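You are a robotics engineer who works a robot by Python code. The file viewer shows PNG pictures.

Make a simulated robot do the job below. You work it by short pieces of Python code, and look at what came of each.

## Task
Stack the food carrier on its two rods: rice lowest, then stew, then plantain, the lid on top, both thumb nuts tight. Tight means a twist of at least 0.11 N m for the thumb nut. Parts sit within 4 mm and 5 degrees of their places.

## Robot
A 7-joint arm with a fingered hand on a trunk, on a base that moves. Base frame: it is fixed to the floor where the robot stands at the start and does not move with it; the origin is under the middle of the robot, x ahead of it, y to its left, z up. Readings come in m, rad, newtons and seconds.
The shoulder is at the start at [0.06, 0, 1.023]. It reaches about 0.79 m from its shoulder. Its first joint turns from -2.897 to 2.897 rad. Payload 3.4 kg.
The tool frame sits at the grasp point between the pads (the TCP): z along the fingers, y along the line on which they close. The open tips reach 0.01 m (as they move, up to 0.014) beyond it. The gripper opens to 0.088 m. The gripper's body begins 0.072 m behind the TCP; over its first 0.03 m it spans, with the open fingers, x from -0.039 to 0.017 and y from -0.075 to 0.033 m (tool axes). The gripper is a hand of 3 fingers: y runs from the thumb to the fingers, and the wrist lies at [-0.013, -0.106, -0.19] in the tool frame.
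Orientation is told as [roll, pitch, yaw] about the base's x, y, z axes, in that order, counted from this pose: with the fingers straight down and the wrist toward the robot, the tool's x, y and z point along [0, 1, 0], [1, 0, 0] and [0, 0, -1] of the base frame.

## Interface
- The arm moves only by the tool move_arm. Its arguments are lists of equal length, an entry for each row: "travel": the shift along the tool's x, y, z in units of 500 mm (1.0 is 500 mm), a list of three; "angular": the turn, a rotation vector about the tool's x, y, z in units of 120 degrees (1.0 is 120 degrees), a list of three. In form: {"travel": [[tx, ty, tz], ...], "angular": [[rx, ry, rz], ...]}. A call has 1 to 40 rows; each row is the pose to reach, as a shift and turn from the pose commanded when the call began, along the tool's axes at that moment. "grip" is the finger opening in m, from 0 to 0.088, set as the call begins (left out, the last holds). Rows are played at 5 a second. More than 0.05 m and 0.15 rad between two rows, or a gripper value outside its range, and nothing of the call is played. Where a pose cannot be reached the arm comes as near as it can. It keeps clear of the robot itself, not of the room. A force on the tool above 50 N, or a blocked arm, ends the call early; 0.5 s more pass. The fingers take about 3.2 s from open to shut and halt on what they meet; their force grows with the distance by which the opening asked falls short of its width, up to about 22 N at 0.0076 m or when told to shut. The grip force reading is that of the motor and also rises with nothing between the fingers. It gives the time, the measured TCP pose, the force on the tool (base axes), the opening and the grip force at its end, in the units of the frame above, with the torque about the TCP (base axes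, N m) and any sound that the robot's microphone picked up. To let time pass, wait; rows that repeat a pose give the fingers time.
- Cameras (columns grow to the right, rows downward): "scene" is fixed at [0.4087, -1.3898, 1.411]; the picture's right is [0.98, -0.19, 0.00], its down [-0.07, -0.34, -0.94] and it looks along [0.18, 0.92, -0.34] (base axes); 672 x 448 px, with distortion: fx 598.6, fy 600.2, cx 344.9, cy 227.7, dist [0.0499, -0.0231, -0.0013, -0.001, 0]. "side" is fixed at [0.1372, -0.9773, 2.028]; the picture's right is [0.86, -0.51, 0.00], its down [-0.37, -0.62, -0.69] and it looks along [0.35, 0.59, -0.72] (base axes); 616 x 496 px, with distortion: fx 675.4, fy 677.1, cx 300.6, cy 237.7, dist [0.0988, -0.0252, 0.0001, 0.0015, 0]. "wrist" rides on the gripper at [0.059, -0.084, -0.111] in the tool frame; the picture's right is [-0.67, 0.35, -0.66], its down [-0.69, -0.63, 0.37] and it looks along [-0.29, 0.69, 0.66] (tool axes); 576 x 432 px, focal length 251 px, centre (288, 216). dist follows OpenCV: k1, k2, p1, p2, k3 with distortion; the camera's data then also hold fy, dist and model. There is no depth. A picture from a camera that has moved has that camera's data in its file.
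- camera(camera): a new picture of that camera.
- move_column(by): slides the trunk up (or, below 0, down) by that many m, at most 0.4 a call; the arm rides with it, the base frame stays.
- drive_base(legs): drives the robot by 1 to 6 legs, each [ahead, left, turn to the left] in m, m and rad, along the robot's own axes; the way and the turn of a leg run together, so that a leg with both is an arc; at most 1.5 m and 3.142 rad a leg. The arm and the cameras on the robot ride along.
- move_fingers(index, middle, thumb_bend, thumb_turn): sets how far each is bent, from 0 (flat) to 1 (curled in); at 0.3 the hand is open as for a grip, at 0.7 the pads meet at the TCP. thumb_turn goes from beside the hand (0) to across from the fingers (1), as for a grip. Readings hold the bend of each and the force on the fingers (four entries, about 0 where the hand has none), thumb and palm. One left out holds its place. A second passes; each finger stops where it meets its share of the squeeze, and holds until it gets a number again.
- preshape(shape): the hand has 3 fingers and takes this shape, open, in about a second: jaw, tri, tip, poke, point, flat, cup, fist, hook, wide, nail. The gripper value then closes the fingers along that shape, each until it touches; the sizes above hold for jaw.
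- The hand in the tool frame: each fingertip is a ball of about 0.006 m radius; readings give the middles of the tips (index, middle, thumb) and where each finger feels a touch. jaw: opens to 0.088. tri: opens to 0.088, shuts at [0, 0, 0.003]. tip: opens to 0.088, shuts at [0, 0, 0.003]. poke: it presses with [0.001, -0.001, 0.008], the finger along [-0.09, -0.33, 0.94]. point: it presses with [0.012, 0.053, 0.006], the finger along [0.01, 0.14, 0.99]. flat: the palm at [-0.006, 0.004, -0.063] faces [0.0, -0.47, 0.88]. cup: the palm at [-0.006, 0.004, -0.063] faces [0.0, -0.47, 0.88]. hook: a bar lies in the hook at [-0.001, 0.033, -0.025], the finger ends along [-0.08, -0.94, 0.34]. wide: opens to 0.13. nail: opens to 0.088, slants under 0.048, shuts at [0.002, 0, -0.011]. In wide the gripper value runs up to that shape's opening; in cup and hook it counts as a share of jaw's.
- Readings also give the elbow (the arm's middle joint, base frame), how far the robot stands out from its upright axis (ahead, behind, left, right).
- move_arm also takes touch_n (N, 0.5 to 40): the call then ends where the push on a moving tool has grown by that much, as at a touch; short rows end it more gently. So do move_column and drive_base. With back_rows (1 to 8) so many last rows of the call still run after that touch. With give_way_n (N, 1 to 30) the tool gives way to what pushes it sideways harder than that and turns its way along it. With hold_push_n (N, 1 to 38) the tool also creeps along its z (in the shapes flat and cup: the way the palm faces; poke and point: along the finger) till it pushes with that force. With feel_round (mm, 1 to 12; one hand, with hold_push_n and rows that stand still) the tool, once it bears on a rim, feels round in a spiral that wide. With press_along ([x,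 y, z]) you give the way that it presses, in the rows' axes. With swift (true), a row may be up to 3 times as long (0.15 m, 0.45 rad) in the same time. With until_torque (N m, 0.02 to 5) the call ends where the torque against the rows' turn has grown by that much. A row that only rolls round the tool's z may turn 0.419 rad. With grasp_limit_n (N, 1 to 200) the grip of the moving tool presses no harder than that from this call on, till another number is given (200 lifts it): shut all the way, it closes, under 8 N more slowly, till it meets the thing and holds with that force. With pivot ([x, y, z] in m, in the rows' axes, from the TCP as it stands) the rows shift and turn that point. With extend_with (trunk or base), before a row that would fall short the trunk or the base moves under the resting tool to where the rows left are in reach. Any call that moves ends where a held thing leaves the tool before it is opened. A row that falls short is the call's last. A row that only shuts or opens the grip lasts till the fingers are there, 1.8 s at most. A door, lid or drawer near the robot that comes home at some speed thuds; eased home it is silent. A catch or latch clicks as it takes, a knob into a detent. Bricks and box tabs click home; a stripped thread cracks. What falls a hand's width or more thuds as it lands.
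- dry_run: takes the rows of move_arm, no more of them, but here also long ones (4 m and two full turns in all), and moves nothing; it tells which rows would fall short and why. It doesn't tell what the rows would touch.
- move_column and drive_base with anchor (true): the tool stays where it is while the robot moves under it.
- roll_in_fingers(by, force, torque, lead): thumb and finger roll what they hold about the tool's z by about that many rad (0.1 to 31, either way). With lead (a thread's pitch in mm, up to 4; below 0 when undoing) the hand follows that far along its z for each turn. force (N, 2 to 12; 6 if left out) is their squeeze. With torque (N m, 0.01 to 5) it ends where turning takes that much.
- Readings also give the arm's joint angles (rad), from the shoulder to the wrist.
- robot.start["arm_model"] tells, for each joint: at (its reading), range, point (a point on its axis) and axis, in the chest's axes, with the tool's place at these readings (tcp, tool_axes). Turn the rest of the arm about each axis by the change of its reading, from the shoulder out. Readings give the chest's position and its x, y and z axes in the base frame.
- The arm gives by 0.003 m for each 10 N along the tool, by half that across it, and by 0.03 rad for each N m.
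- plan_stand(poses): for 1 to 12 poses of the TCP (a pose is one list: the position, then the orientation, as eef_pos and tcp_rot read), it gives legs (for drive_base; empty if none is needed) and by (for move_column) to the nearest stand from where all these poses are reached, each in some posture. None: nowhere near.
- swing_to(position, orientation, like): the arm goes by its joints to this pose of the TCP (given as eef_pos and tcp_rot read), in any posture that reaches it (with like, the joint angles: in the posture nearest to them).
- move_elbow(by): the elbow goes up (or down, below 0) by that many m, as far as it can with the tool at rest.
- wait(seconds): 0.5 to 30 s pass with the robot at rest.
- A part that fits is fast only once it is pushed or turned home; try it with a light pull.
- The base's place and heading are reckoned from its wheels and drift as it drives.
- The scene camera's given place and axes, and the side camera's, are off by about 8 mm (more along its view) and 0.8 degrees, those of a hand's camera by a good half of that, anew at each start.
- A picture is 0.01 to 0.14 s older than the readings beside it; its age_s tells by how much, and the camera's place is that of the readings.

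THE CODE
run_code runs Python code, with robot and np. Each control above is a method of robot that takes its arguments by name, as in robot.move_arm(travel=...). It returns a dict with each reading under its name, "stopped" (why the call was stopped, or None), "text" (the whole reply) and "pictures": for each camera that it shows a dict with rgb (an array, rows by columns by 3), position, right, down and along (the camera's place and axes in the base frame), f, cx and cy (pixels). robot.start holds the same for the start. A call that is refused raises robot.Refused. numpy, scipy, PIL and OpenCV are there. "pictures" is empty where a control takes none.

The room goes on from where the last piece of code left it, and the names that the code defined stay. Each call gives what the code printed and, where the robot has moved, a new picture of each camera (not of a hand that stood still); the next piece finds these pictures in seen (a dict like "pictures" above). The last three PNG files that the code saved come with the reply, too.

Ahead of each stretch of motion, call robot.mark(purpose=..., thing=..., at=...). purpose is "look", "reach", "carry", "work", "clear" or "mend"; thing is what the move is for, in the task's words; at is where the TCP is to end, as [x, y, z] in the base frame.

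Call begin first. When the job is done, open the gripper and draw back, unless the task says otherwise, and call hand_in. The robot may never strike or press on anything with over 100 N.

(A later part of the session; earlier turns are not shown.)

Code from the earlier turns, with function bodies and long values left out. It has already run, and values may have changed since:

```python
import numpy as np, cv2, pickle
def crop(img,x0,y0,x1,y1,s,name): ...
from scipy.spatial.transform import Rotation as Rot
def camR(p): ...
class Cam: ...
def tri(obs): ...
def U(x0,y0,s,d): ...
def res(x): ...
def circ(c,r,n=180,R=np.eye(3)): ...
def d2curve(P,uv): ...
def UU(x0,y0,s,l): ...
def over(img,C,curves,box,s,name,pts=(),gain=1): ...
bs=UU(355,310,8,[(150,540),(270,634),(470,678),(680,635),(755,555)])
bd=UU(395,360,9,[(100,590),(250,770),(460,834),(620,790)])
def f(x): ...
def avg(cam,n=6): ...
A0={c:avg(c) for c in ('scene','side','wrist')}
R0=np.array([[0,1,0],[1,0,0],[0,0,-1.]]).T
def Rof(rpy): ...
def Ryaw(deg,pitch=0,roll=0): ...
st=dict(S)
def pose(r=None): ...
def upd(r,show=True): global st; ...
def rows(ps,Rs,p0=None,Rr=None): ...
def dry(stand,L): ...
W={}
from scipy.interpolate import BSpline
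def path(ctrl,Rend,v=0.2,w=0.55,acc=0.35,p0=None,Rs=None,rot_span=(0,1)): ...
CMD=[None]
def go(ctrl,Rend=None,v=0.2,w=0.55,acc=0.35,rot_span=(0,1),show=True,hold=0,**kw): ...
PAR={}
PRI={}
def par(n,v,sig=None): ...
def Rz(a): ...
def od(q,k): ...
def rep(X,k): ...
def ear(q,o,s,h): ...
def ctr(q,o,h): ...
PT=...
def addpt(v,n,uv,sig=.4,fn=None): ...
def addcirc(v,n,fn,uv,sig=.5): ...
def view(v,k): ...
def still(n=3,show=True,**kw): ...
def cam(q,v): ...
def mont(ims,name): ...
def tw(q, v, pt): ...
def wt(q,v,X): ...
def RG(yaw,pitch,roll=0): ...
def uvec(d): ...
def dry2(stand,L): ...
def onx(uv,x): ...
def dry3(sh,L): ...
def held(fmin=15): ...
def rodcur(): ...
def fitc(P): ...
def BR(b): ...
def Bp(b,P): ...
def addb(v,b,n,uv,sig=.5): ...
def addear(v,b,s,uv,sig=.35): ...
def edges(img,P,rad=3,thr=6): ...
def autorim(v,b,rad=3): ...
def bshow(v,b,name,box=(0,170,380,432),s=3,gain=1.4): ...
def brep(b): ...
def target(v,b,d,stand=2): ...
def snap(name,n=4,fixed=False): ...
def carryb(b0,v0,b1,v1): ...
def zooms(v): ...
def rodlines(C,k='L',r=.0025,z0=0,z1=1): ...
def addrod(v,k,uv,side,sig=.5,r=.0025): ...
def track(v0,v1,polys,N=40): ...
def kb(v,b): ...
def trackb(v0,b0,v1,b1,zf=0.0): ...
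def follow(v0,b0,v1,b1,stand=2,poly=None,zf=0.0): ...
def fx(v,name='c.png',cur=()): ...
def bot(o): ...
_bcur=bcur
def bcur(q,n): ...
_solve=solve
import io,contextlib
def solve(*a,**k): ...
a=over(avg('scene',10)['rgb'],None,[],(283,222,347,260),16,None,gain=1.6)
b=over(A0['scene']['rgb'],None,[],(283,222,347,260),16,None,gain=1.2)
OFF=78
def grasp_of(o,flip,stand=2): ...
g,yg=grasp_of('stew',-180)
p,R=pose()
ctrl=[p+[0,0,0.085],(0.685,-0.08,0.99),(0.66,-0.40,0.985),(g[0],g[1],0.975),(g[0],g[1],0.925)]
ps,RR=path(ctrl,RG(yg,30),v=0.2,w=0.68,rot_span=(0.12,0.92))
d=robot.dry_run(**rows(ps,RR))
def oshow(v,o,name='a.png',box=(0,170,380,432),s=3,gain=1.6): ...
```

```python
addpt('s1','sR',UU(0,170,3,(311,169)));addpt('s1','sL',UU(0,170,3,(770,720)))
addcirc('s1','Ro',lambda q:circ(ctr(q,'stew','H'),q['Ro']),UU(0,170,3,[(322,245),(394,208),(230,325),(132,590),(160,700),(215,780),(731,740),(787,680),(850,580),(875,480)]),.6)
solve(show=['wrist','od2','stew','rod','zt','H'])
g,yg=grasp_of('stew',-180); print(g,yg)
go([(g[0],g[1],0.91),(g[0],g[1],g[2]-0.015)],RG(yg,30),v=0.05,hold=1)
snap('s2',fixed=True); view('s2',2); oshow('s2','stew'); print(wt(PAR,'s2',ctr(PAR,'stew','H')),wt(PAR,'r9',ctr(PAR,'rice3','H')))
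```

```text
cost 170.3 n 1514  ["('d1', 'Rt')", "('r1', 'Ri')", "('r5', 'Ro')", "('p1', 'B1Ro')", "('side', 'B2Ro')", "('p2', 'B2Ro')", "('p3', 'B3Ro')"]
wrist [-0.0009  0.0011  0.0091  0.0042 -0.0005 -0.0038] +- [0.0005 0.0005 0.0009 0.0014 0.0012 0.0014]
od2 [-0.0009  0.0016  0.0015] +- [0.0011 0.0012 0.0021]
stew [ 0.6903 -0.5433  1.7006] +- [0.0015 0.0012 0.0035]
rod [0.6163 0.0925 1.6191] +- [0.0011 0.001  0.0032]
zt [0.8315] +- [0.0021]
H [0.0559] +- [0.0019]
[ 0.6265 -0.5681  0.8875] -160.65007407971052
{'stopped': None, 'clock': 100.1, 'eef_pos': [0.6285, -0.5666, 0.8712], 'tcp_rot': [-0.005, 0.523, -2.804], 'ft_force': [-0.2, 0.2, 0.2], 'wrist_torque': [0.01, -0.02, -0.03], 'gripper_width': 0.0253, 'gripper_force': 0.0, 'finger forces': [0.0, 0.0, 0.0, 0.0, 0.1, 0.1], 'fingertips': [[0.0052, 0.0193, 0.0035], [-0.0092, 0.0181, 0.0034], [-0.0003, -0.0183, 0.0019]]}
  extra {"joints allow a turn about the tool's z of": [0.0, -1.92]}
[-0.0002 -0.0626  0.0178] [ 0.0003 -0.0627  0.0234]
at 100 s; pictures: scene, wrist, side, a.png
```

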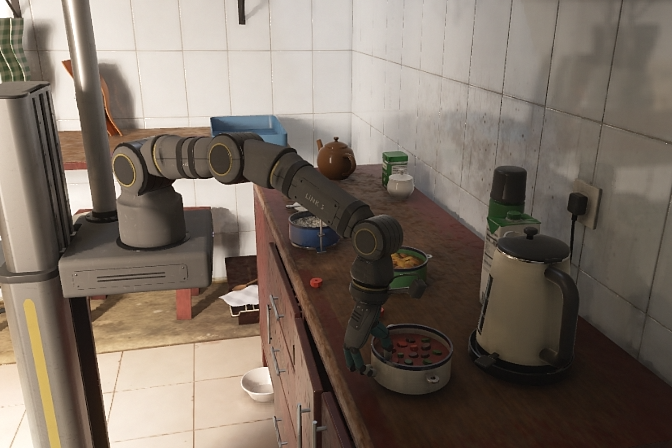

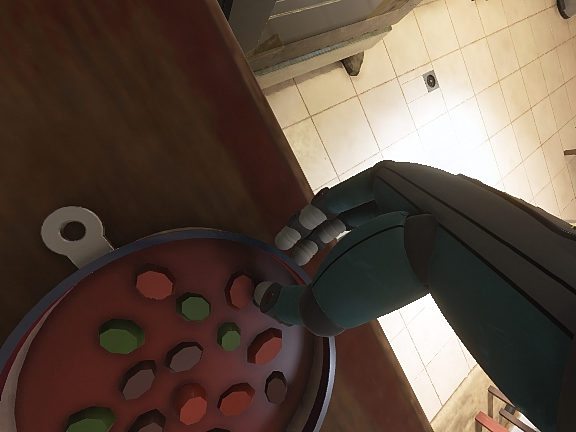

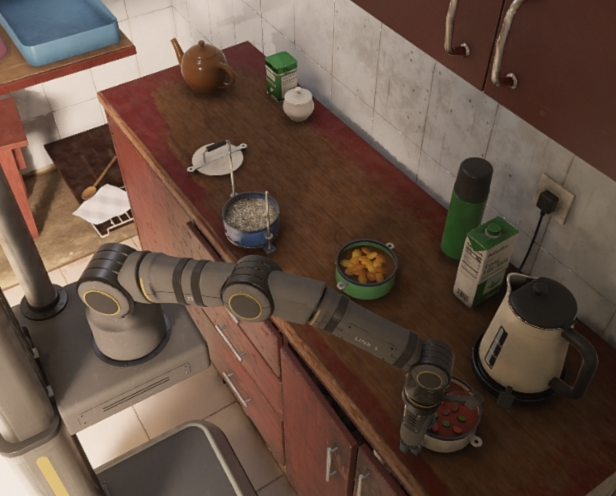

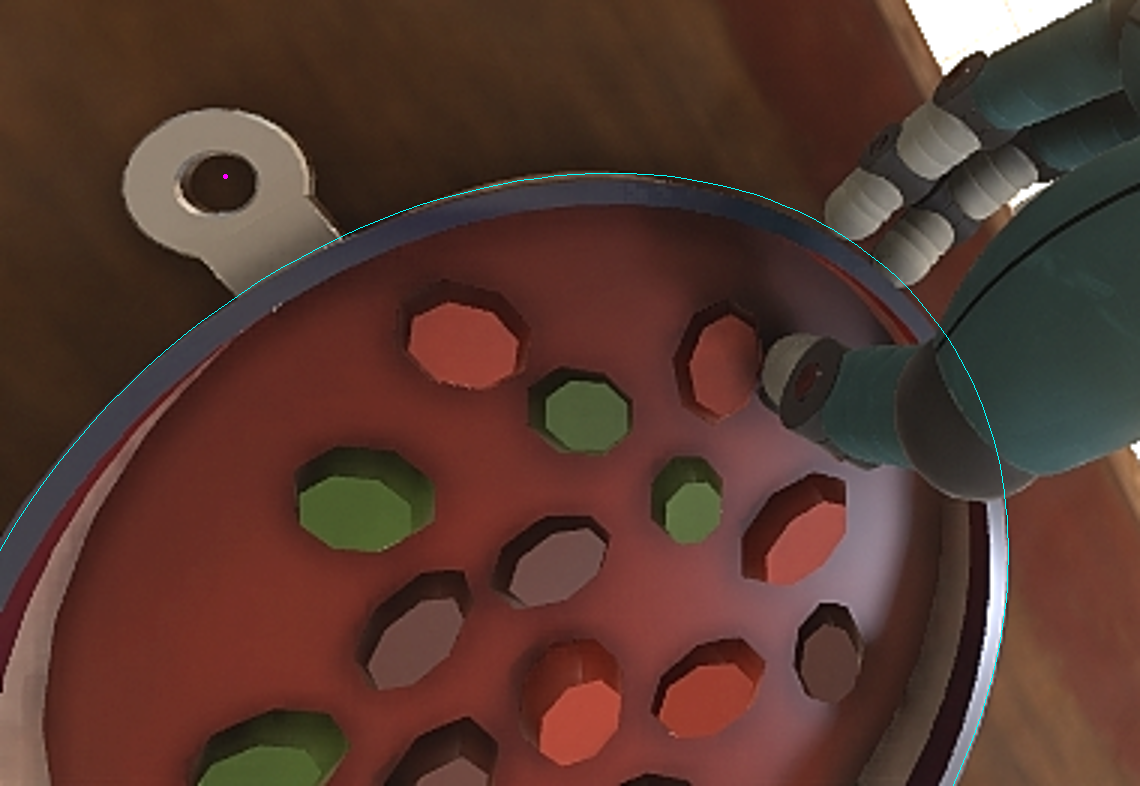

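```python
addpt('s2','sR',UU(0,170,3,(217,183)))
p,R=CMD[0]
go([p+0.0025*uvec(yg)+[0,0,0.001]],v=0.02,hold=4,grip=0.0,show='all')
snap('s3',fixed=True); view('s3',2)
assert st['gripper_force']>15
robot.mark(purpose='carry',thing='stew',at=[0.683,0.108,0.93])
p,R=CMD[0]
go([p+[0,0,0.012]],v=0.02,hold=2,show='all')
snap('s4',fixed=True); view('s4',2)
over(W['s4']['rgb'],None,[],(0,170,380,432),3,'a.png',gain=1.8)
over(W['s4']['scene']['rgb'],None,[],(340,290,470,405),7,'b.png',gain=1.6)
```

```text
clock: 101.7
eef_pos: [0.6285, -0.5668, 0.8736]
tcp_rot: [-0.004, 0.523, -2.803]
ft_force: [0.3, -0.1, 2.3]
mean force: [-0.27, 0.1, 0.8]
wrist_torque: [0.01, -0.04, 0.01]
gripper_width: 0.0026
gripper_force: 4.7
shape: jaw
bend: [0.68, 0.68, 0.69, 1.0]
finger forces: [1.1, 0.9, 0.1, 0.1, 4.3, 0.0]
fingertips: [[0.0048, 0.0081, 0.003], [-0.0103, 0.0084, 0.0045], [-0.0006, -0.0092, 0.003]]
touch: [[0.0058, 0.0038, 0.0057], [-0.0085, 0.0027, 0.0062], [-0.0005, -0.0079, 0.0047]]
joint angles: [0.77, 1.23, -0.14, 0.709, 0.021, 1.258, 1.974]
elbow: [0.4229, -0.3301, 1.172]
joints allow a turn about the tool's z of: [0.0, -1.92]
trunk travel left (down, up): [-0.588, 0.002]
robot x, y, heading: [0.1811, -0.1484, -0.002]
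stands out: [0.505, 0.26, 0.273, 0.488]
chest position: [0.1796, -0.1465, 1.114]
chest axes: [[1.0, -0.001, 0.0002], [0.001, 1.0, 0.0001], [-0.0002, -0.0001, 1.0]]
Traceback (most recent call last):
  File "code44", line 6, in <module>
    assert st['gripper_force']>15
           ^^^^^^^^^^^^^^^^^^^^^^
AssertionError
at 102 s; pictures: scene, wrist, side
```

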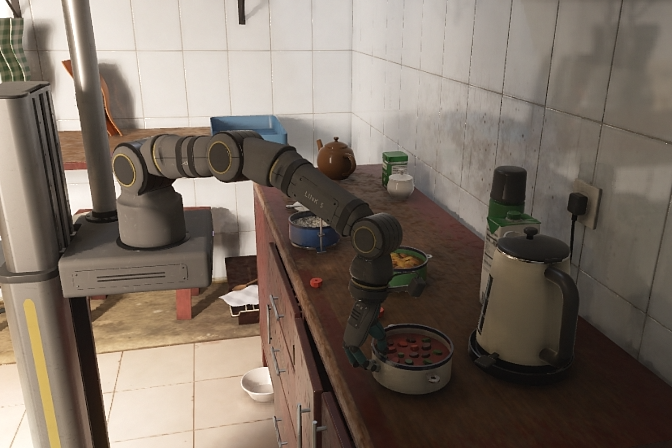

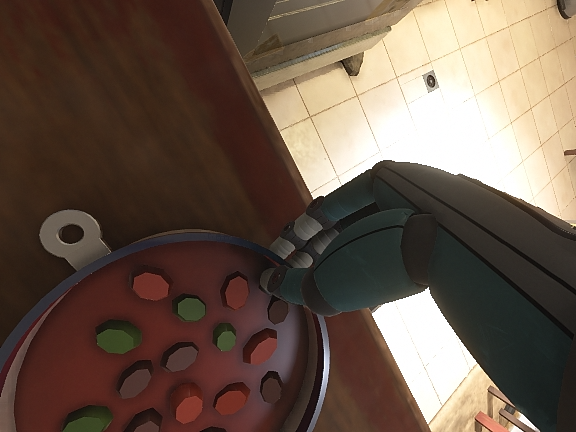

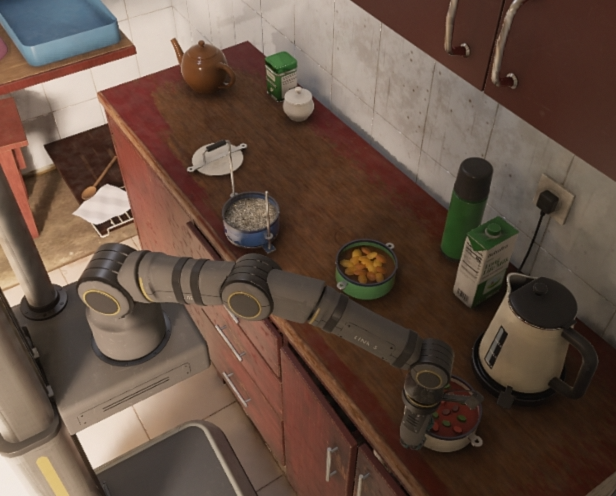

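```python
still(3,grip=0.0,show='all')
snap('s3',fixed=True); view('s3',2)
if st['gripper_force']>15:
    robot.mark(purpose='carry',thing='stew',at=[0.683,0.108,0.93])
    p,R=CMD[0]
    go([p+[0,0,0.012]],v=0.02,hold=2,show='all')
    snap('s4',fixed=True); view('s4',2)
    over(W['s4']['rgb'],None,[],(0,170,380,432),3,'a.png',gain=1.8)
    over(W['s4']['scene']['rgb'],None,[],(340,290,470,405),7,'b.png',gain=1.6)
```

```text
clock: 102.4
eef_pos: [0.6282, -0.5671, 0.8736]
tcp_rot: [-0.004, 0.523, -2.803]
ft_force: [0.4, -0.1, 2.6]
mean force: [-0.03, 0.12, 2.74]
wrist_torque: [0.0, -0.05, 0.02]
gripper_width: 0.0038
gripper_force: 5.1
shape: jaw
bend: [0.7, 0.69, 0.68, 1.0]
finger forces: [1.8, 1.6, 0.0, 0.0, 6.5, 0.0]
fingertips: [[0.0049, 0.0077, 0.003], [-0.0106, 0.0065, 0.0034], [-0.0003, -0.0091, 0.0015]]
touch: [[0.0046, 0.0029, 0.0049], [-0.0084, 0.0047, 0.0065], [-0.0008, -0.0089, 0.0024]]
joint angles: [0.77, 1.23, -0.14, 0.707, 0.021, 1.26, 1.972]
elbow: [0.4176, -0.3271, 1.1646]
joints allow a turn about the tool's z of: [0.0, -1.92]
trunk travel left (down, up): [-0.588, 0.002]
robot x, y, heading: [0.1811, -0.1484, -0.002]
stands out: [0.504, 0.26, 0.273, 0.488]
chest position: [0.1795, -0.1465, 1.114]
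chest axes: [[1.0, -0.0011, 0.0003], [0.0011, 1.0, 0.0001], [-0.0003, -0.0001, 1.0]]
at 102 s; pictures: scene, wrist, side
```

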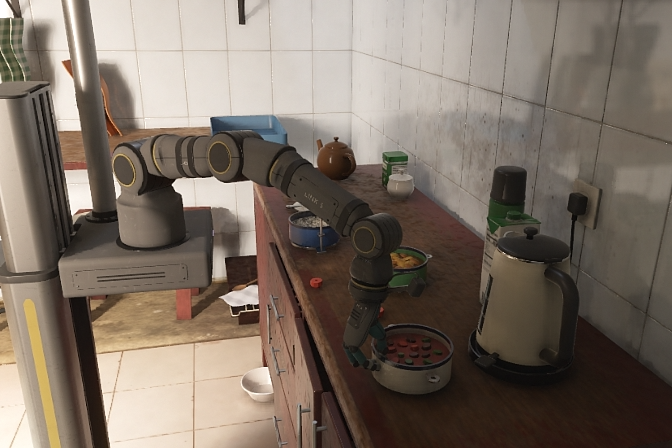

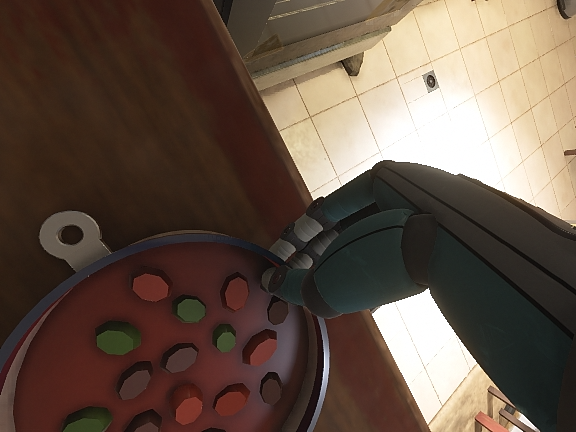

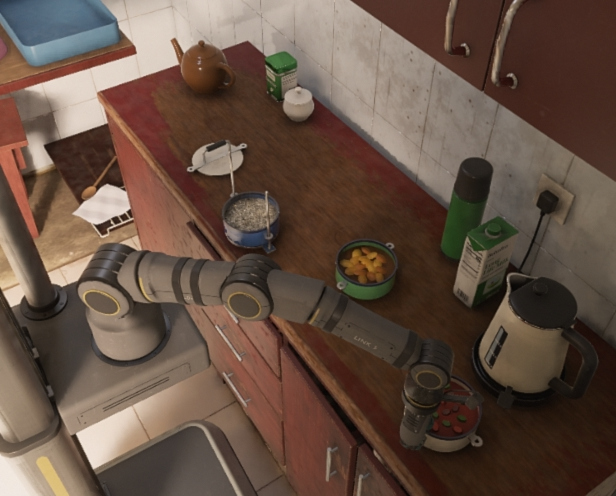

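```python
p,R=CMD[0]
go([p+[0,0,0.002]],v=0.01,hold=3,grip=0.0,show='all')
snap('s3',fixed=True); view('s3',2); oshow('s3','stew')
```

```text
clock: 104.2
eef_pos: [0.6257, -0.5667, 0.8754]
tcp_rot: [-0.005, 0.522, -2.806]
ft_force: [1.9, -0.4, 1.8]
mean force: [2.35, 0.32, 2.24]
wrist_torque: [-0.05, 0.08, -0.03]
gripper_width: 0.0022
gripper_force: 13.7
shape: jaw
bend: [0.7, 0.7, 0.68, 1.0]
finger forces: [5.2, 3.8, 0.1, 0.0, 13.1, 0.1]
fingertips: [[0.0044, 0.0062, 0.0031], [-0.0103, 0.0061, 0.0032], [-0.0006, -0.0081, 0.002]]
touch: [[0.0056, 0.002, 0.0051], [-0.0081, 0.0029, 0.0071], [0.0006, -0.0087, -0.0041]]
joint angles: [0.77, 1.227, -0.141, 0.712, 0.021, 1.26, 1.974]
elbow: [0.4206, -0.3291, 1.1688]
joints allow a turn about the tool's z of: [0.0, -1.92]
trunk travel left (down, up): [-0.588, 0.002]
robot x, y, heading: [0.1811, -0.1484, -0.002]
stands out: [0.504, 0.26, 0.273, 0.488]
chest position: [0.1798, -0.1465, 1.114]
chest axes: [[1.0, -0.0011, 0.0001], [0.0011, 1.0, 0.0001], [-0.0001, -0.0001, 1.0]]
at 104 s; pictures: scene, wrist, side, a.png
```

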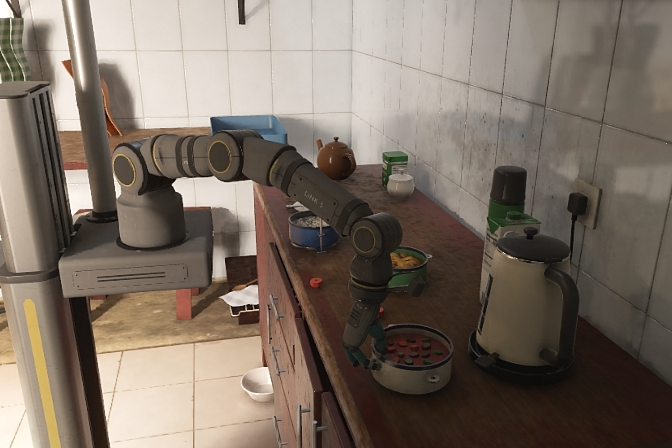

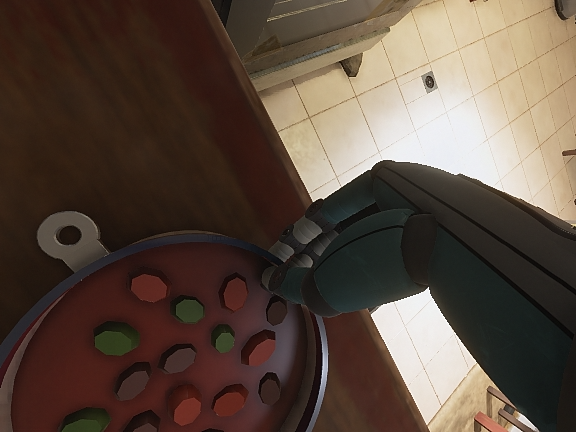

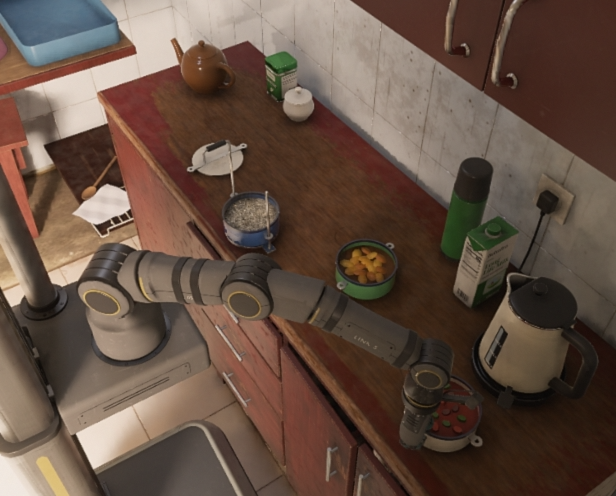

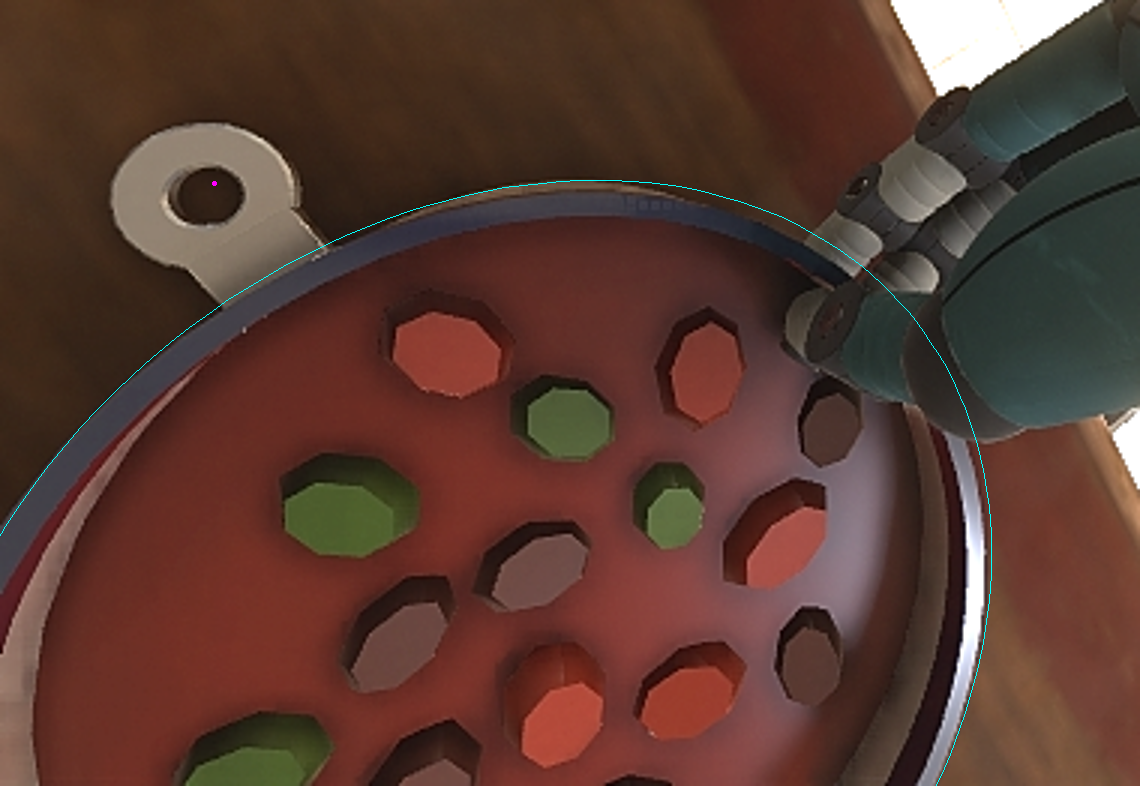

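```python
robot.mark(purpose='carry',thing='stew',at=[0.683,0.108,0.93])
p,R=CMD[0]
go([p+[0.0005,0,0.003]],v=0.005,hold=1)
if st['gripper_force']>19:
    p,R=CMD[0]
    go([p+[0,0,0.010]],v=0.015,hold=2,show='all')
snap('s4',fixed=True); view('s4',2)
over(W['s4']['rgb'],None,[],(0,170,380,432),3,'a.png',gain=1.8)
over(W['s4']['scene']['rgb'],None,[],(340,290,470,405),7,'b.png',gain=1.6)
```

```text
{'stopped': None, 'clock': 105.9, 'eef_pos': [0.6267, -0.5664, 0.8759], 'tcp_rot': [-0.008, 0.513, -2.805], 'ft_force': [0.0, 0.3, -4.9], 'wrist_torque': [-0.08, 0.3, 0.05], 'gripper_width': 0.0014, 'gripper_force': 22.3, 'finger forces': [13.3, 8.7, 0.0, 0.0, 23.9, 0.0], 'fingertips': [[0.0069, 0.0049, 0.0032], [-0.0121, 0.0062, 0.0033], [0.0012, -0.0059, 0.0028]]}
  extra {'touch': [[0.0076, 0.0026, 0.004], [-0.0121, 0.0026, 0.0072], [0.0011, -0.0071, -0.0059]], "joints allow a turn about the tool's z of": [0.0, -1.92]}
clock: 107.9
eef_pos: [0.6271, -0.5685, 0.8868]
tcp_rot: [-0.005, 0.522, -2.804]
ft_force: [0.7, 0.7, -4.8]
mean force: [0.04, -0.37, -4.26]
wrist_torque: [-0.03, 0.29, 0.01]
gripper_width: 0.001
gripper_force: 22.0
shape: jaw
bend: [0.7, 0.71, 0.7, 1.0]
finger forces: [14.3, 9.2, 0.0, 0.0, 23.9, 0.0]
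fingertips: [[0.0049, 0.0064, 0.0036], [-0.01, 0.003, 0.0012], [0.0012, -0.0059, 0.0028]]
touch: [[0.0065, 0.0038, 0.0048], [-0.0085, 0.0016, 0.0081], [0.0018, -0.0062, -0.0051]]
joint angles: [0.77, 1.206, -0.143, 0.71, 0.023, 1.281, 1.969]
elbow: [0.4208, -0.3283, 1.1761]
joints allow a turn about the tool's z of: [0.0, -2.094]
trunk travel left (down, up): [-0.588, 0.002]
robot x, y, heading: [0.1811, -0.1484, -0.002]
stands out: [0.505, 0.26, 0.273, 0.489]
chest position: [0.1801, -0.147, 1.114]
chest axes: [[1.0, -0.0011, -0.0002], [0.0011, 1.0, 0.0006], [0.0002, -0.0006, 1.0]]
at 108 s; pictures: scene, wrist, side, a.png, b.png
```

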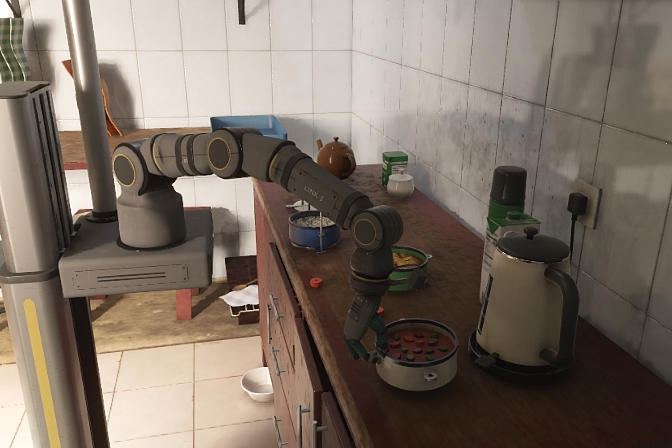

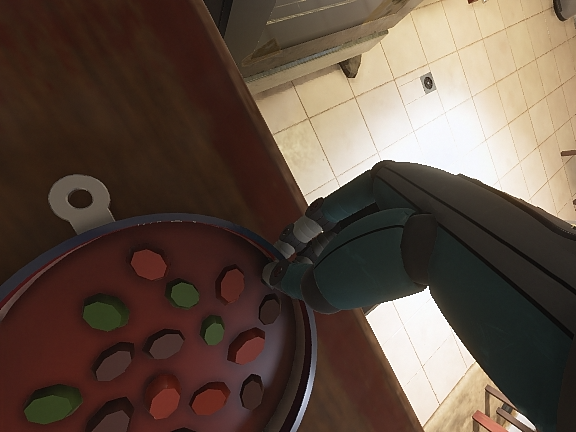

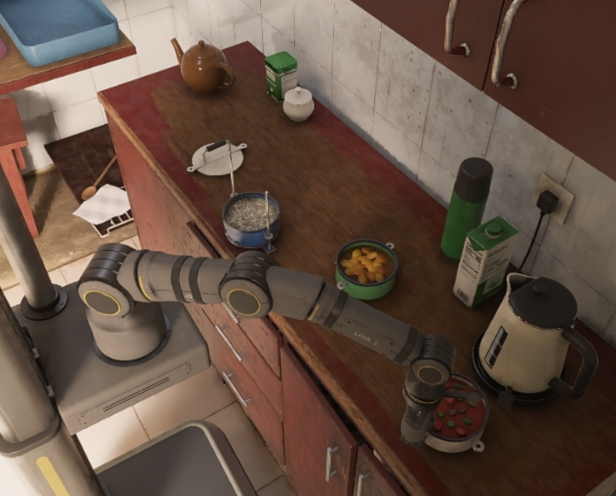

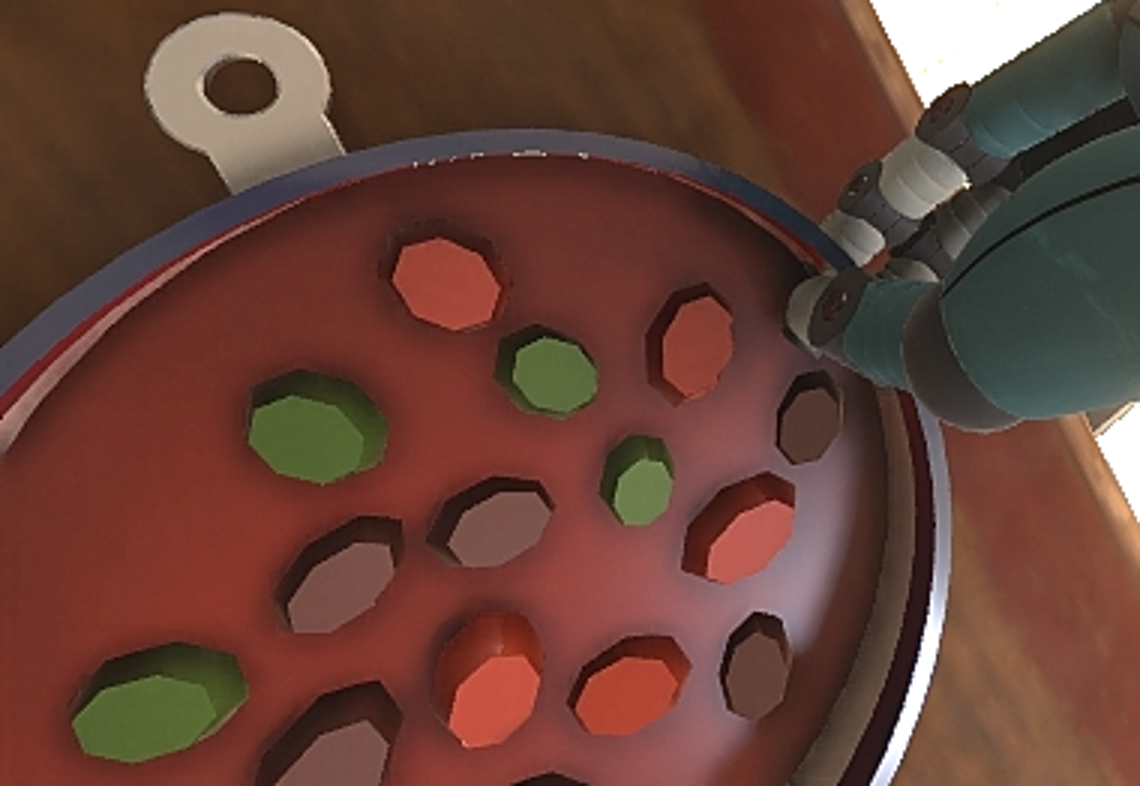

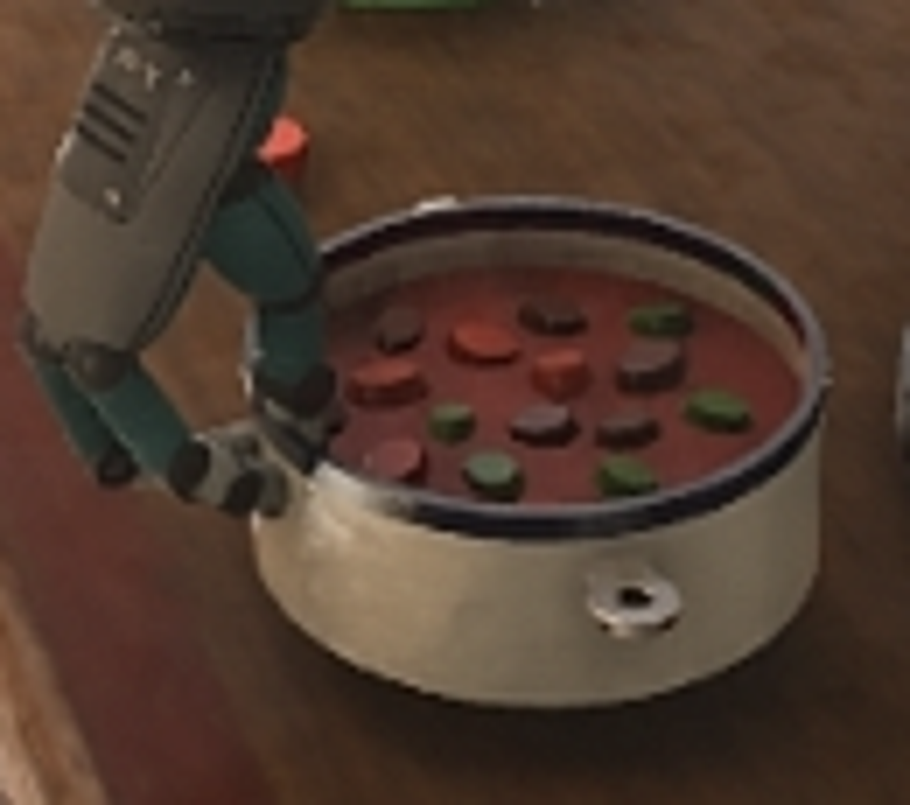

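```python
par('S4',[.695,-.555,.889,0,0,PAR['stew'][2]-np.pi-.18])
addpt('s4','S4eL',UU(0,170,3,(237,84)),fn=lambda q:Bp(q['S4'],[q['a'][0],0,0]))
addb('s4','S4','earL',UU(0,170,3,[(145,85),(236,11),(331,88),(170,35),(305,33),(172,138)]))
addb('s4','S4','Ro',UU(0,170,3,[(2,345),(110,258),(234,192),(346,152),(520,128),(720,168),(815,225),(940,420),(953,540),(935,680),(893,780)]),.6)
addear('scene','S4',1,UU(340,290,7,(634,598)))
addb('scene','S4','bot',UU(340,290,7,[(330,640),(560,709),(760,645)]),.6);addb('scene','S4','Ro',UU(340,290,7,[(370,222),(540,196),(720,246),(810,320)]),.6)
solve(free=['S4','e_s4'],keys=kb('s4','S4'),show=['S4']); brep('S4')
print('rim centre in tool',wt(PAR,'s4',Bp(PAR['S4'],[0,0,PAR['H'][0]-PAR['he'][0]])),'tips in bowl',[(tw(PAR,'s4',t)-PAR['S4'][:3])@BR(PAR['S4']) for t in W['s4']['tips']])
print('rice for comparison',[(tw(PAR,'p5',t)-PAR['B5'][:3])@BR(PAR['B5']) for t in W['p5']['tips']])
Cs,Cd=cam(PAR,'scene'),cam(PAR,'side')
for n,a,b in [('kettle knob',(531,231),(540,287)),('carton cap',(514,215),(494,228)),('thermos',(510,171),(476,167))]: print(n,tri([(Cs,a),(Cd,b)]))
print('carton corners',Cd.onz(np.array([[454,292],[471,307.]]),.8315),'kettle base',Cd.onz(np.array([[473,352],[482,385.]]),.84))
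```

```text
cost 14.6 n 34  []
S4 [ 0.6946 -0.5545  0.8901  0.0233  0.0179 -1.6021] +- [0.0004 0.0005 0.0004 0.0135 0.0045 0.0034]
tilt/yaw deg [  1.3341   1.0237 -91.7946] rod yaw 92.76979017574713 
 L ear-tip mm [  79.7855 -813.2937 -131.3308] R [  76.9184 -480.5864 -128.3562]
rim centre in tool [ 0.0117 -0.0648  0.0191] tips in bowl [array([ 0.0193, -0.0677, -0.0068]), array([ 0.0048, -0.0714, -0.0031]), array([ 0.012 , -0.0593, -0.0002])]
rice for comparison [array([-0.0137, -0.0687, -0.0041]), array([-0.0287, -0.0658, -0.0032]), array([-0.0171, -0.0582,  0.0017])]
kettle knob [ 0.9018 -0.5118  1.066 ]
carton cap [ 0.9606 -0.3344  1.0311]
thermos [ 1.0011 -0.2161  1.0889]
carton corners [[ 0.9157 -0.3132  0.8315]
 [ 0.9204 -0.365   0.8315]] kettle base [[ 0.8418 -0.4612  0.84  ]
 [ 0.8059 -0.5295  0.84  ]]
at 108 s; pictures: none, as the robot has not moved
```

```python
def carry(v,b,ctrl,cend,turn,stand=2,vel=0.13,w=0.6,acc=0.15,rot_span=(0.08,0.95),Rg=None,run=True,**kw):
    """path of the held part's centre (world), turned by 'turn' rad about the vertical and levelled on the way"""
    B=PAR[b]; Ro,to=od(PAR,stand); p0,Rs=W[v]['cmd']; t=tw(PAR,v,[0,0,0]); arm=Ro.T@(t-B[:3]); c0=p0-arm
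    lev=Rot.from_matrix(Ro.T@Rz(B[5])@BR(B).T@Ro).as_rotvec()
    P=np.array([c0]+[c0+Ro.T@(np.array(c)-B[:3]) for c in list(ctrl)+[cend]]); k=2
    kn=np.r_[[0]*k,np.linspace(0,1,len(P)-k+1),[1]*k]; Q=BSpline(kn,P,k)(np.linspace(0,1,600)); s=np.r_[0,np.cumsum(np.linalg.norm(np.diff(Q,axis=0),axis=1))]; L=s[-1]
    Tc=max(L/vel,abs(turn)/(rot_span[1]-rot_span[0])/w); Ta=max(.6,L/Tc/acc); n=int(np.ceil((Tc+Ta)/.2)); assert n<=39,n
    tt=np.linspace(0,Tc+Ta,1000); u=np.cumsum(np.sin(np.pi/2*np.clip(np.minimum(tt,Tc+Ta-tt)/Ta,0,1))**2);u/=u[-1]; us=np.interp(np.arange(1,n+1)/n*(Tc+Ta),tt,u)
    fr=np.clip((us-rot_span[0])/(rot_span[1]-rot_span[0]),0,1); fr=np.convolve(np.r_[0,0,fr,1,1],[1/9,2/9,3/9,2/9,1/9],'valid'); fr[-1]=1
    ps=[];RR=[]
    for a,f in zip(us,fr):
        D=Rz(turn*f)@Rot.from_rotvec(lev*min(1,a/.15)).as_matrix(); ps.append(np.array([np.interp(a*L,s,Q[:,i]) for i in range(3)])+D@arm); RR.append(D@Rs)
    ps.append(ps[-1]);RR.append(RR[-1]); rw=rows(ps,RR,p0,Rs); d=robot.dry_run(**rw); print(n,d['text']); assert 'every row' in d['text']
    if run:
        r=robot.move_arm(**rw,**kw); upd(r,'all'); CMD[0]=(ps[-1],RR[-1]) if r['stopped'] is None else None
ce=ctr(PAR,'rod','hr')+[-.028,0,.062]
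carry('s4','S4',[(0.69,-0.55,0.95),(0.655,-0.36,1.03),(0.615,-0.17,1.085),(0.595,-0.03,1.085)],ce,PAR['rod'][2]-PAR['S4'][5])
snap('s5',fixed=True); view('s5',2); carryb('S4','s4','S5','s5'); bshow('s5','S5','a.png',gain=1.6); brep('S5')
```

```text
35 would fall short: row 32, 33, 34, 35, 36 (row 32: joint 6, 7 at its end (1 is at the shoulder); short by 0.012 m and 2.793 rad; another posture of the arm reaches the last pose; with extend_with the robot looks for a place from which the rows are in reach)
fingertips at the last pose, as now bent (base frame): [[0.652, 0.113, 1.077], [0.657, 0.099, 1.079], [0.645, 0.105, 1.084]]
Traceback (most recent call last):
  File "code49", line 18, in <module>
    carry('s4','S4',[(0.69,-0.55,0.95),(0.655,-0.36,1.03),(0.615,-0.17,1.085),(0.595,-0.03,1.085)],ce,PAR['rod'][2]-PAR['S4'][5])
    ~~~~~^^^^^^^^^^^^^^^^^^^^^^^^^^^^^^^^^^^^^^^^^^^^^^^^^^^^^^^^^^^^^^^^^^^^^^^^^^^^^^^^^^^^^^^^^^^^^^^^^^^^^^^^^^^^^^^^^^^^^^^^
  File "code49", line 14, in carry
    ps.append(ps[-1]);RR.append(RR[-1]); rw=rows(ps,RR,p0,Rs); d=robot.dry_run(**rw); print(n,d['text']); assert 'every row' in d['text']
                                                                                                                 ^^^^^^^^^^^^^^^^^^^^^^^^
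AssertionError
at 108 s; pictures: scene, wrist, side
```

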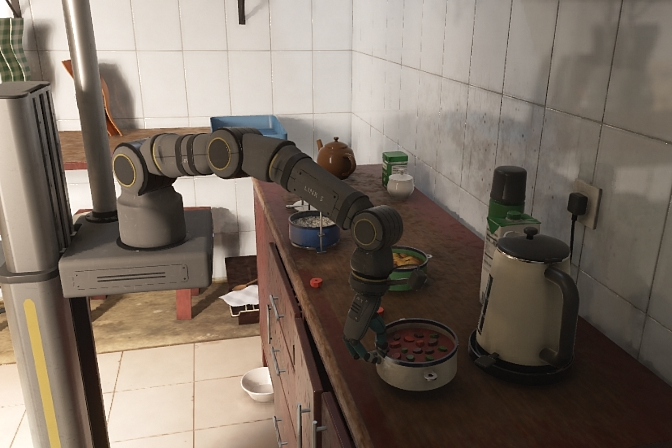

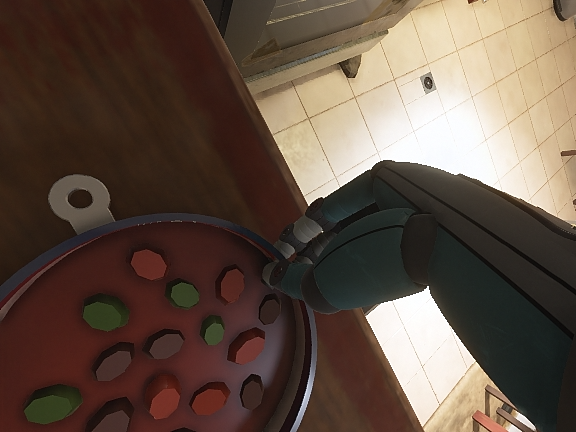

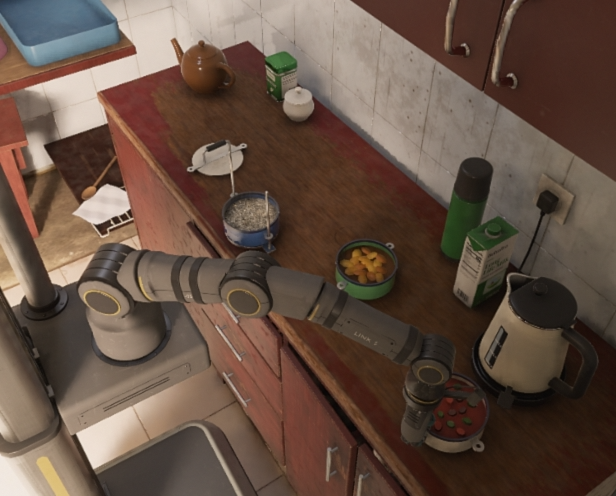

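```python
carry('s4','S4',[(0.69,-0.55,0.95),(0.655,-0.36,1.03),(0.615,-0.17,1.085),(0.595,-0.03,1.085)],ce,np.radians(174))
snap('s5',fixed=True); view('s5',2); carryb('S4','s4','S5','s5'); bshow('s5','S5','a.png',gain=1.6); brep('S5')
def fx2(v,cur=()):
    w=W[v]; mont([over(w['scene']['rgb'],cam(PAR,'scene'),cur,(265,120,345,200),10,None,gain=1.3),over(w['side']['rgb'],cam(PAR,'side'),cur,(195,125,285,205),10,None,gain=1.3)],'c.png')
fx2('s5')
```

```text
34 every row is in reach
fingertips at the last pose, as now bent (base frame): [[0.655, 0.101, 1.077], [0.657, 0.086, 1.079], [0.646, 0.094, 1.084]]
clock: 116.2
eef_pos: [0.6519, 0.0944, 1.0809]
tcp_rot: [0.008, 0.49, 0.242]
ft_force: [0.2, 0.7, -4.6]
wrist_torque: [0.05, -0.34, -0.01]
gripper_width: 0.001
gripper_force: 21.6
shape: jaw
bend: [0.71, 0.71, 0.7, 1.0]
finger forces: [13.8, 10.0, 0.0, 0.1, 25.6, 0.0]
fingertips: [[0.005, 0.0053, 0.0031], [-0.0098, 0.0042, 0.0037], [-0.0002, -0.0058, 0.0012]]
touch: [[0.006, 0.0025, 0.004], [-0.0076, 0.0019, 0.0075], [-0.0001, -0.0052, -0.0052]]
joint angles: [-0.094, 0.586, 0.628, 1.243, -0.4, 1.271, 0.469]
elbow: [0.4062, -0.1144, 1.3157]
joints allow a turn about the tool's z of: [1.047, -1.571]
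trunk travel left (down, up): [-0.588, 0.002]
robot x, y, heading: [0.1811, -0.1484, -0.002]
stands out: [0.541, 0.26, 0.311, 0.272]
chest position: [0.1808, -0.1461, 1.1137]
chest axes: [[1.0, -0.0011, -0.0001], [0.0011, 1.0, -0.001], [0.0001, 0.001, 1.0]]
tilt/yaw deg [-0.0261 -0.2843 82.3885] rod yaw 92.76979017574713 
 L ear-tip mm [-16.8205  -0.42    63.1691] R [-46.9204   0.8545  62.3429]
at 116 s; pictures: scene, wrist, side, a.png, c.png
```

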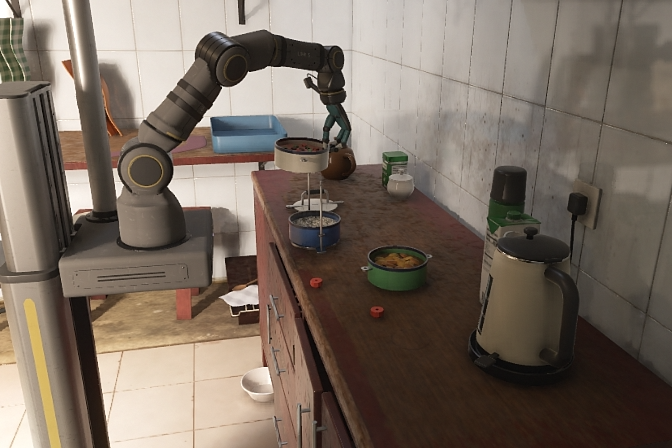

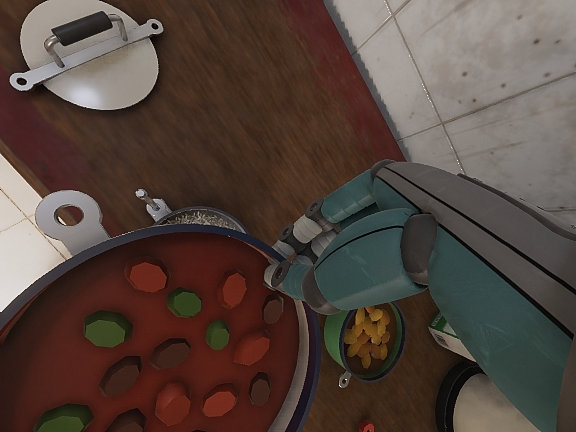

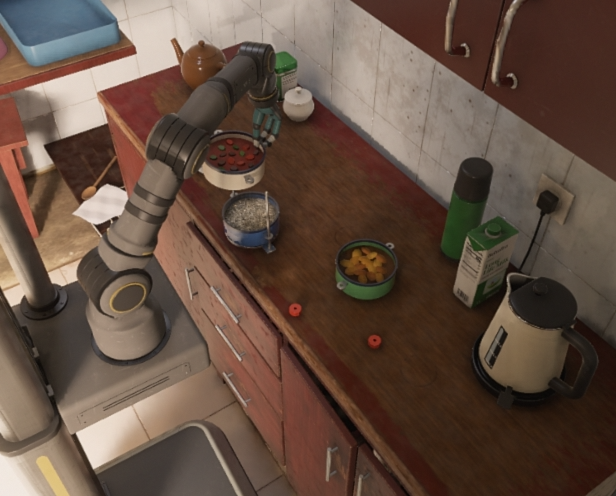

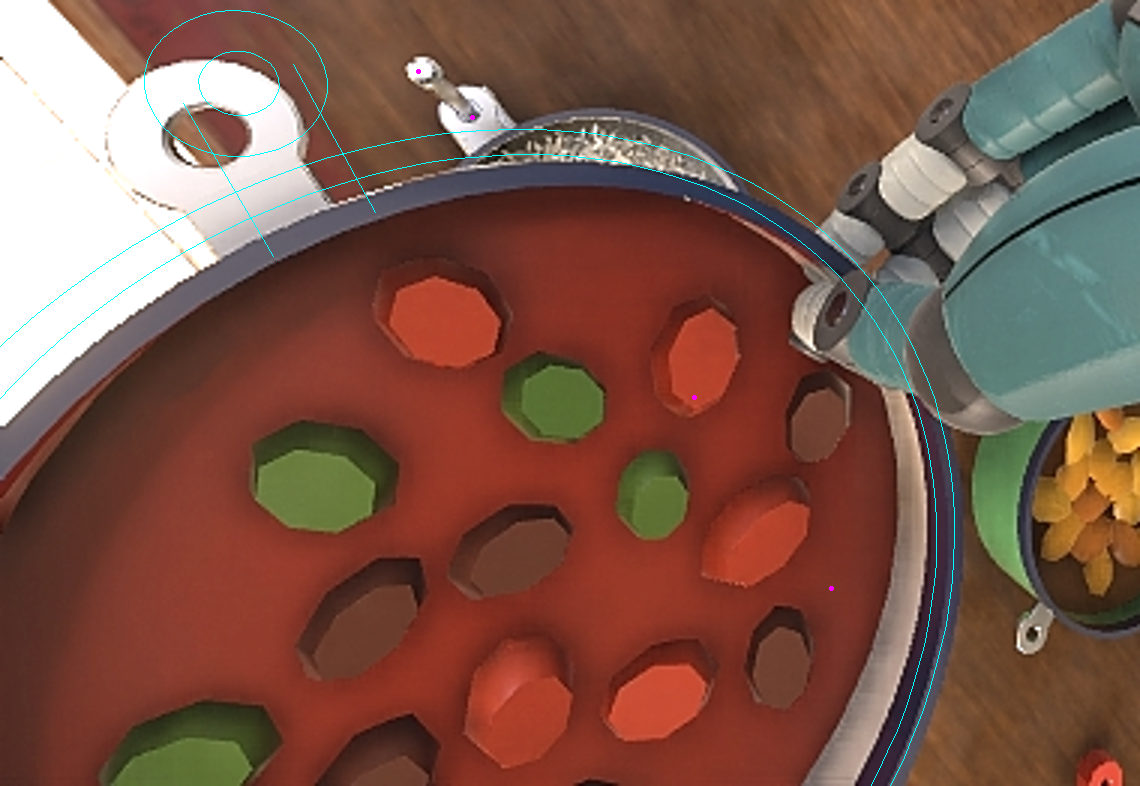

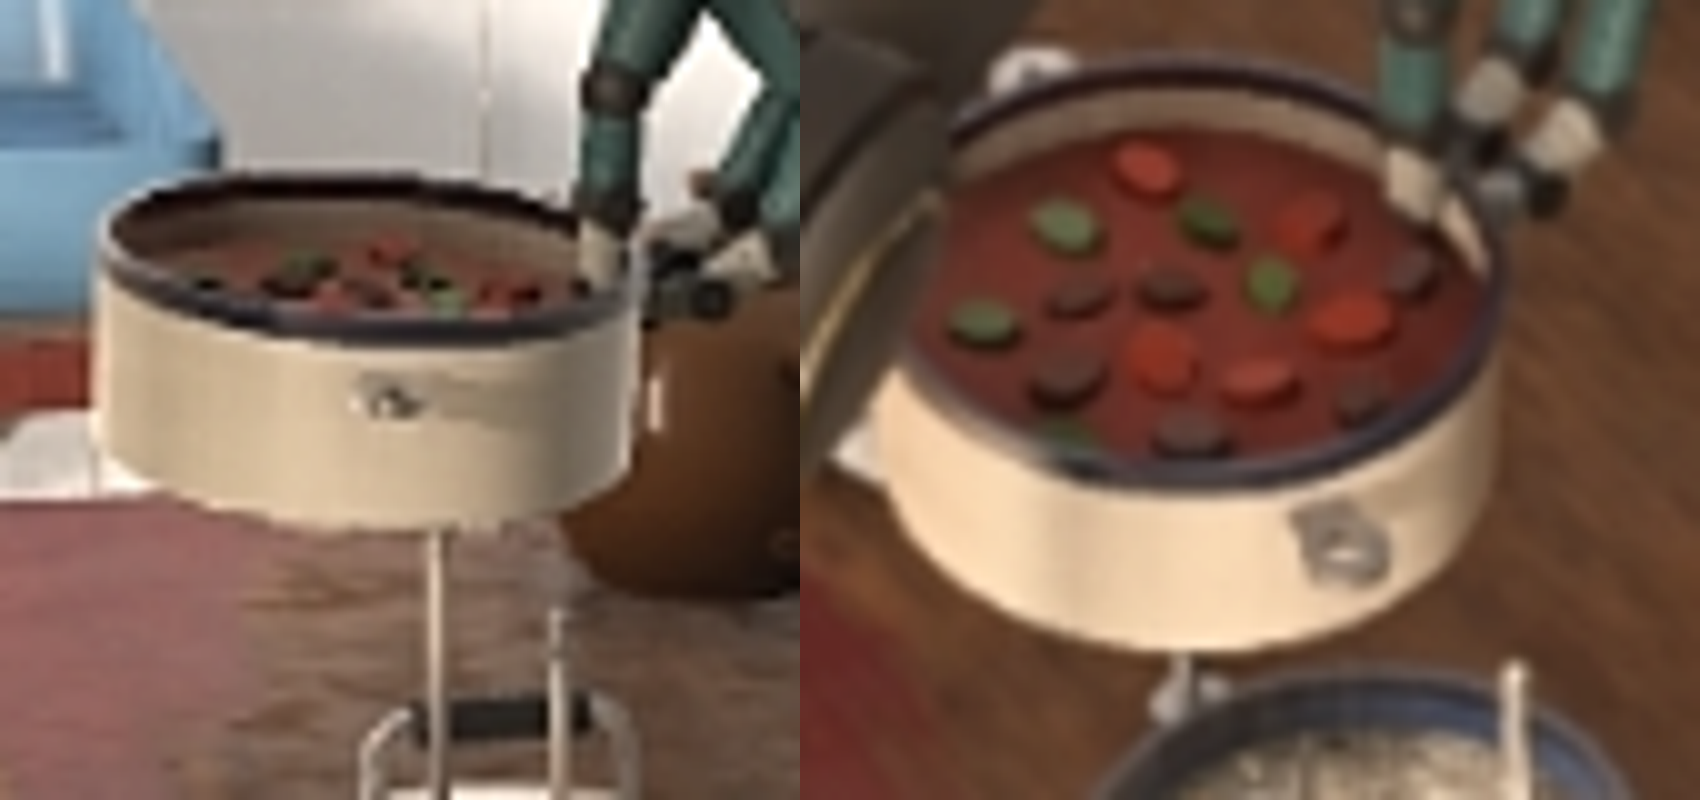

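```python
addpt('s5','S5eL',UU(0,170,3,(205,135)),fn=lambda q:Bp(q['S5'],[q['a'][0],0,0]))
addb('s5','S5','earL',UU(0,170,3,[(106,142),(205,60),(303,130),(135,86),(275,80),(135,192)]))
addb('s5','S5','Ro',UU(0,170,3,[(2,425),(110,330),(222,257),(332,208),(570,162),(745,195),(815,232),(950,435),(965,560),(948,680),(910,780)]),.6)
addear('scene','S5',-1,UU(265,120,10,(388,400)),.5);addear('side','S5',-1,UU(195,125,10,(545,552)));addear('side','S5',1,UU(195,125,10,(233,78)),.5)
addb('scene','S5','bot',UU(265,120,10,[(180,495),(380,531),(570,510)]),.6);addb('scene','S5','Ro',UU(265,120,10,[(170,187),(330,170),(520,192)]),.6)
addb('side','S5','bot',UU(195,125,10,[(150,572),(380,654),(620,590)]),.6);addb('side','S5','Ro',UU(195,125,10,[(280,70),(410,53),(540,80)]),.6)
addpt('s5','Lt',UU(0,170,3,(421,71)));addpt('s5','gN',UU(0,170,3,(1032,634)))
solve(free=['S5','e_s5'],keys=kb('s5','S5'),show=['S5']); brep('S5')
pt,Rt=target('s5','S5',np.array([0,0,.010])); p0,_=CMD[0]; print(p0,pt,Rot.from_matrix(Rt@R0.T).as_euler('xyz',degrees=True))
go([(pt[0],pt[1],p0[2]-.003),pt],Rt,v=0.04,w=0.2,rot_span=(0,.5),hold=2)
snap('s6',fixed=True); view('s6',2); carryb('S5','s5','S6','s6'); bshow('s6','S6','a.png',gain=1.3); brep('S6'); fx2('s6')
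def earz(v): over(W[v]['rgb'],None,[],(20,175,140,275),8,'b.png',gain=1.2)
earz('s6')
```

```text
cost 14.4 n 47  ["('s5', 'S5eL')"]
S5 [ 0.5847  0.0871  1.0833  0.0538 -0.0524  1.5135] +- [0.0002 0.0003 0.0004 0.011  0.004  0.0027]
tilt/yaw deg [ 3.0841 -3.0039 86.7183] rod yaw 92.76979017574713 
 L ear-tip mm [-22.7103  -5.5018  67.6601] R [-40.5094  -5.1814  58.9388]
[0.6524 0.0934 1.0821] [0.6826 0.1057 1.0316] [-3.6718 26.2478 17.7309]
{'stopped': None, 'clock': 119.8, 'eef_pos': [0.6822, 0.1076, 1.0311], 'tcp_rot': [-0.059, 0.455, 0.318], 'ft_force': [0.0, -0.2, -4.6], 'wrist_torque': [0.08, -0.3, 0.02], 'gripper_width': 0.0005, 'gripper_force': 21.8, 'finger forces': [14.8, 8.8, 0.0, 0.0, 25.6, 0.1], 'fingertips': [[0.0037, 0.0049, 0.0029], [-0.012, 0.0039, 0.0033], [-0.0012, -0.0063, 0.0017]]}
  extra {'mean force': [-0.25, -0.15, -4.77], 'touch': [[0.0035, 0.0033, 0.0044], [-0.0099, 0.0021, 0.007], [-0.001, -0.0053, -0.005]], "joints allow a turn about the tool's z of": [1.047, -1.222]}
tilt/yaw deg [ 0.0644 -0.2243 92.6942] rod yaw 92.76979017574713 
 L ear-tip mm [-0.5038 -0.2952 10.0601] R [-0.7237 -0.3044  9.4083]
at 120 s; pictures: scene, wrist, side, a.png, c.png, b.png
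```

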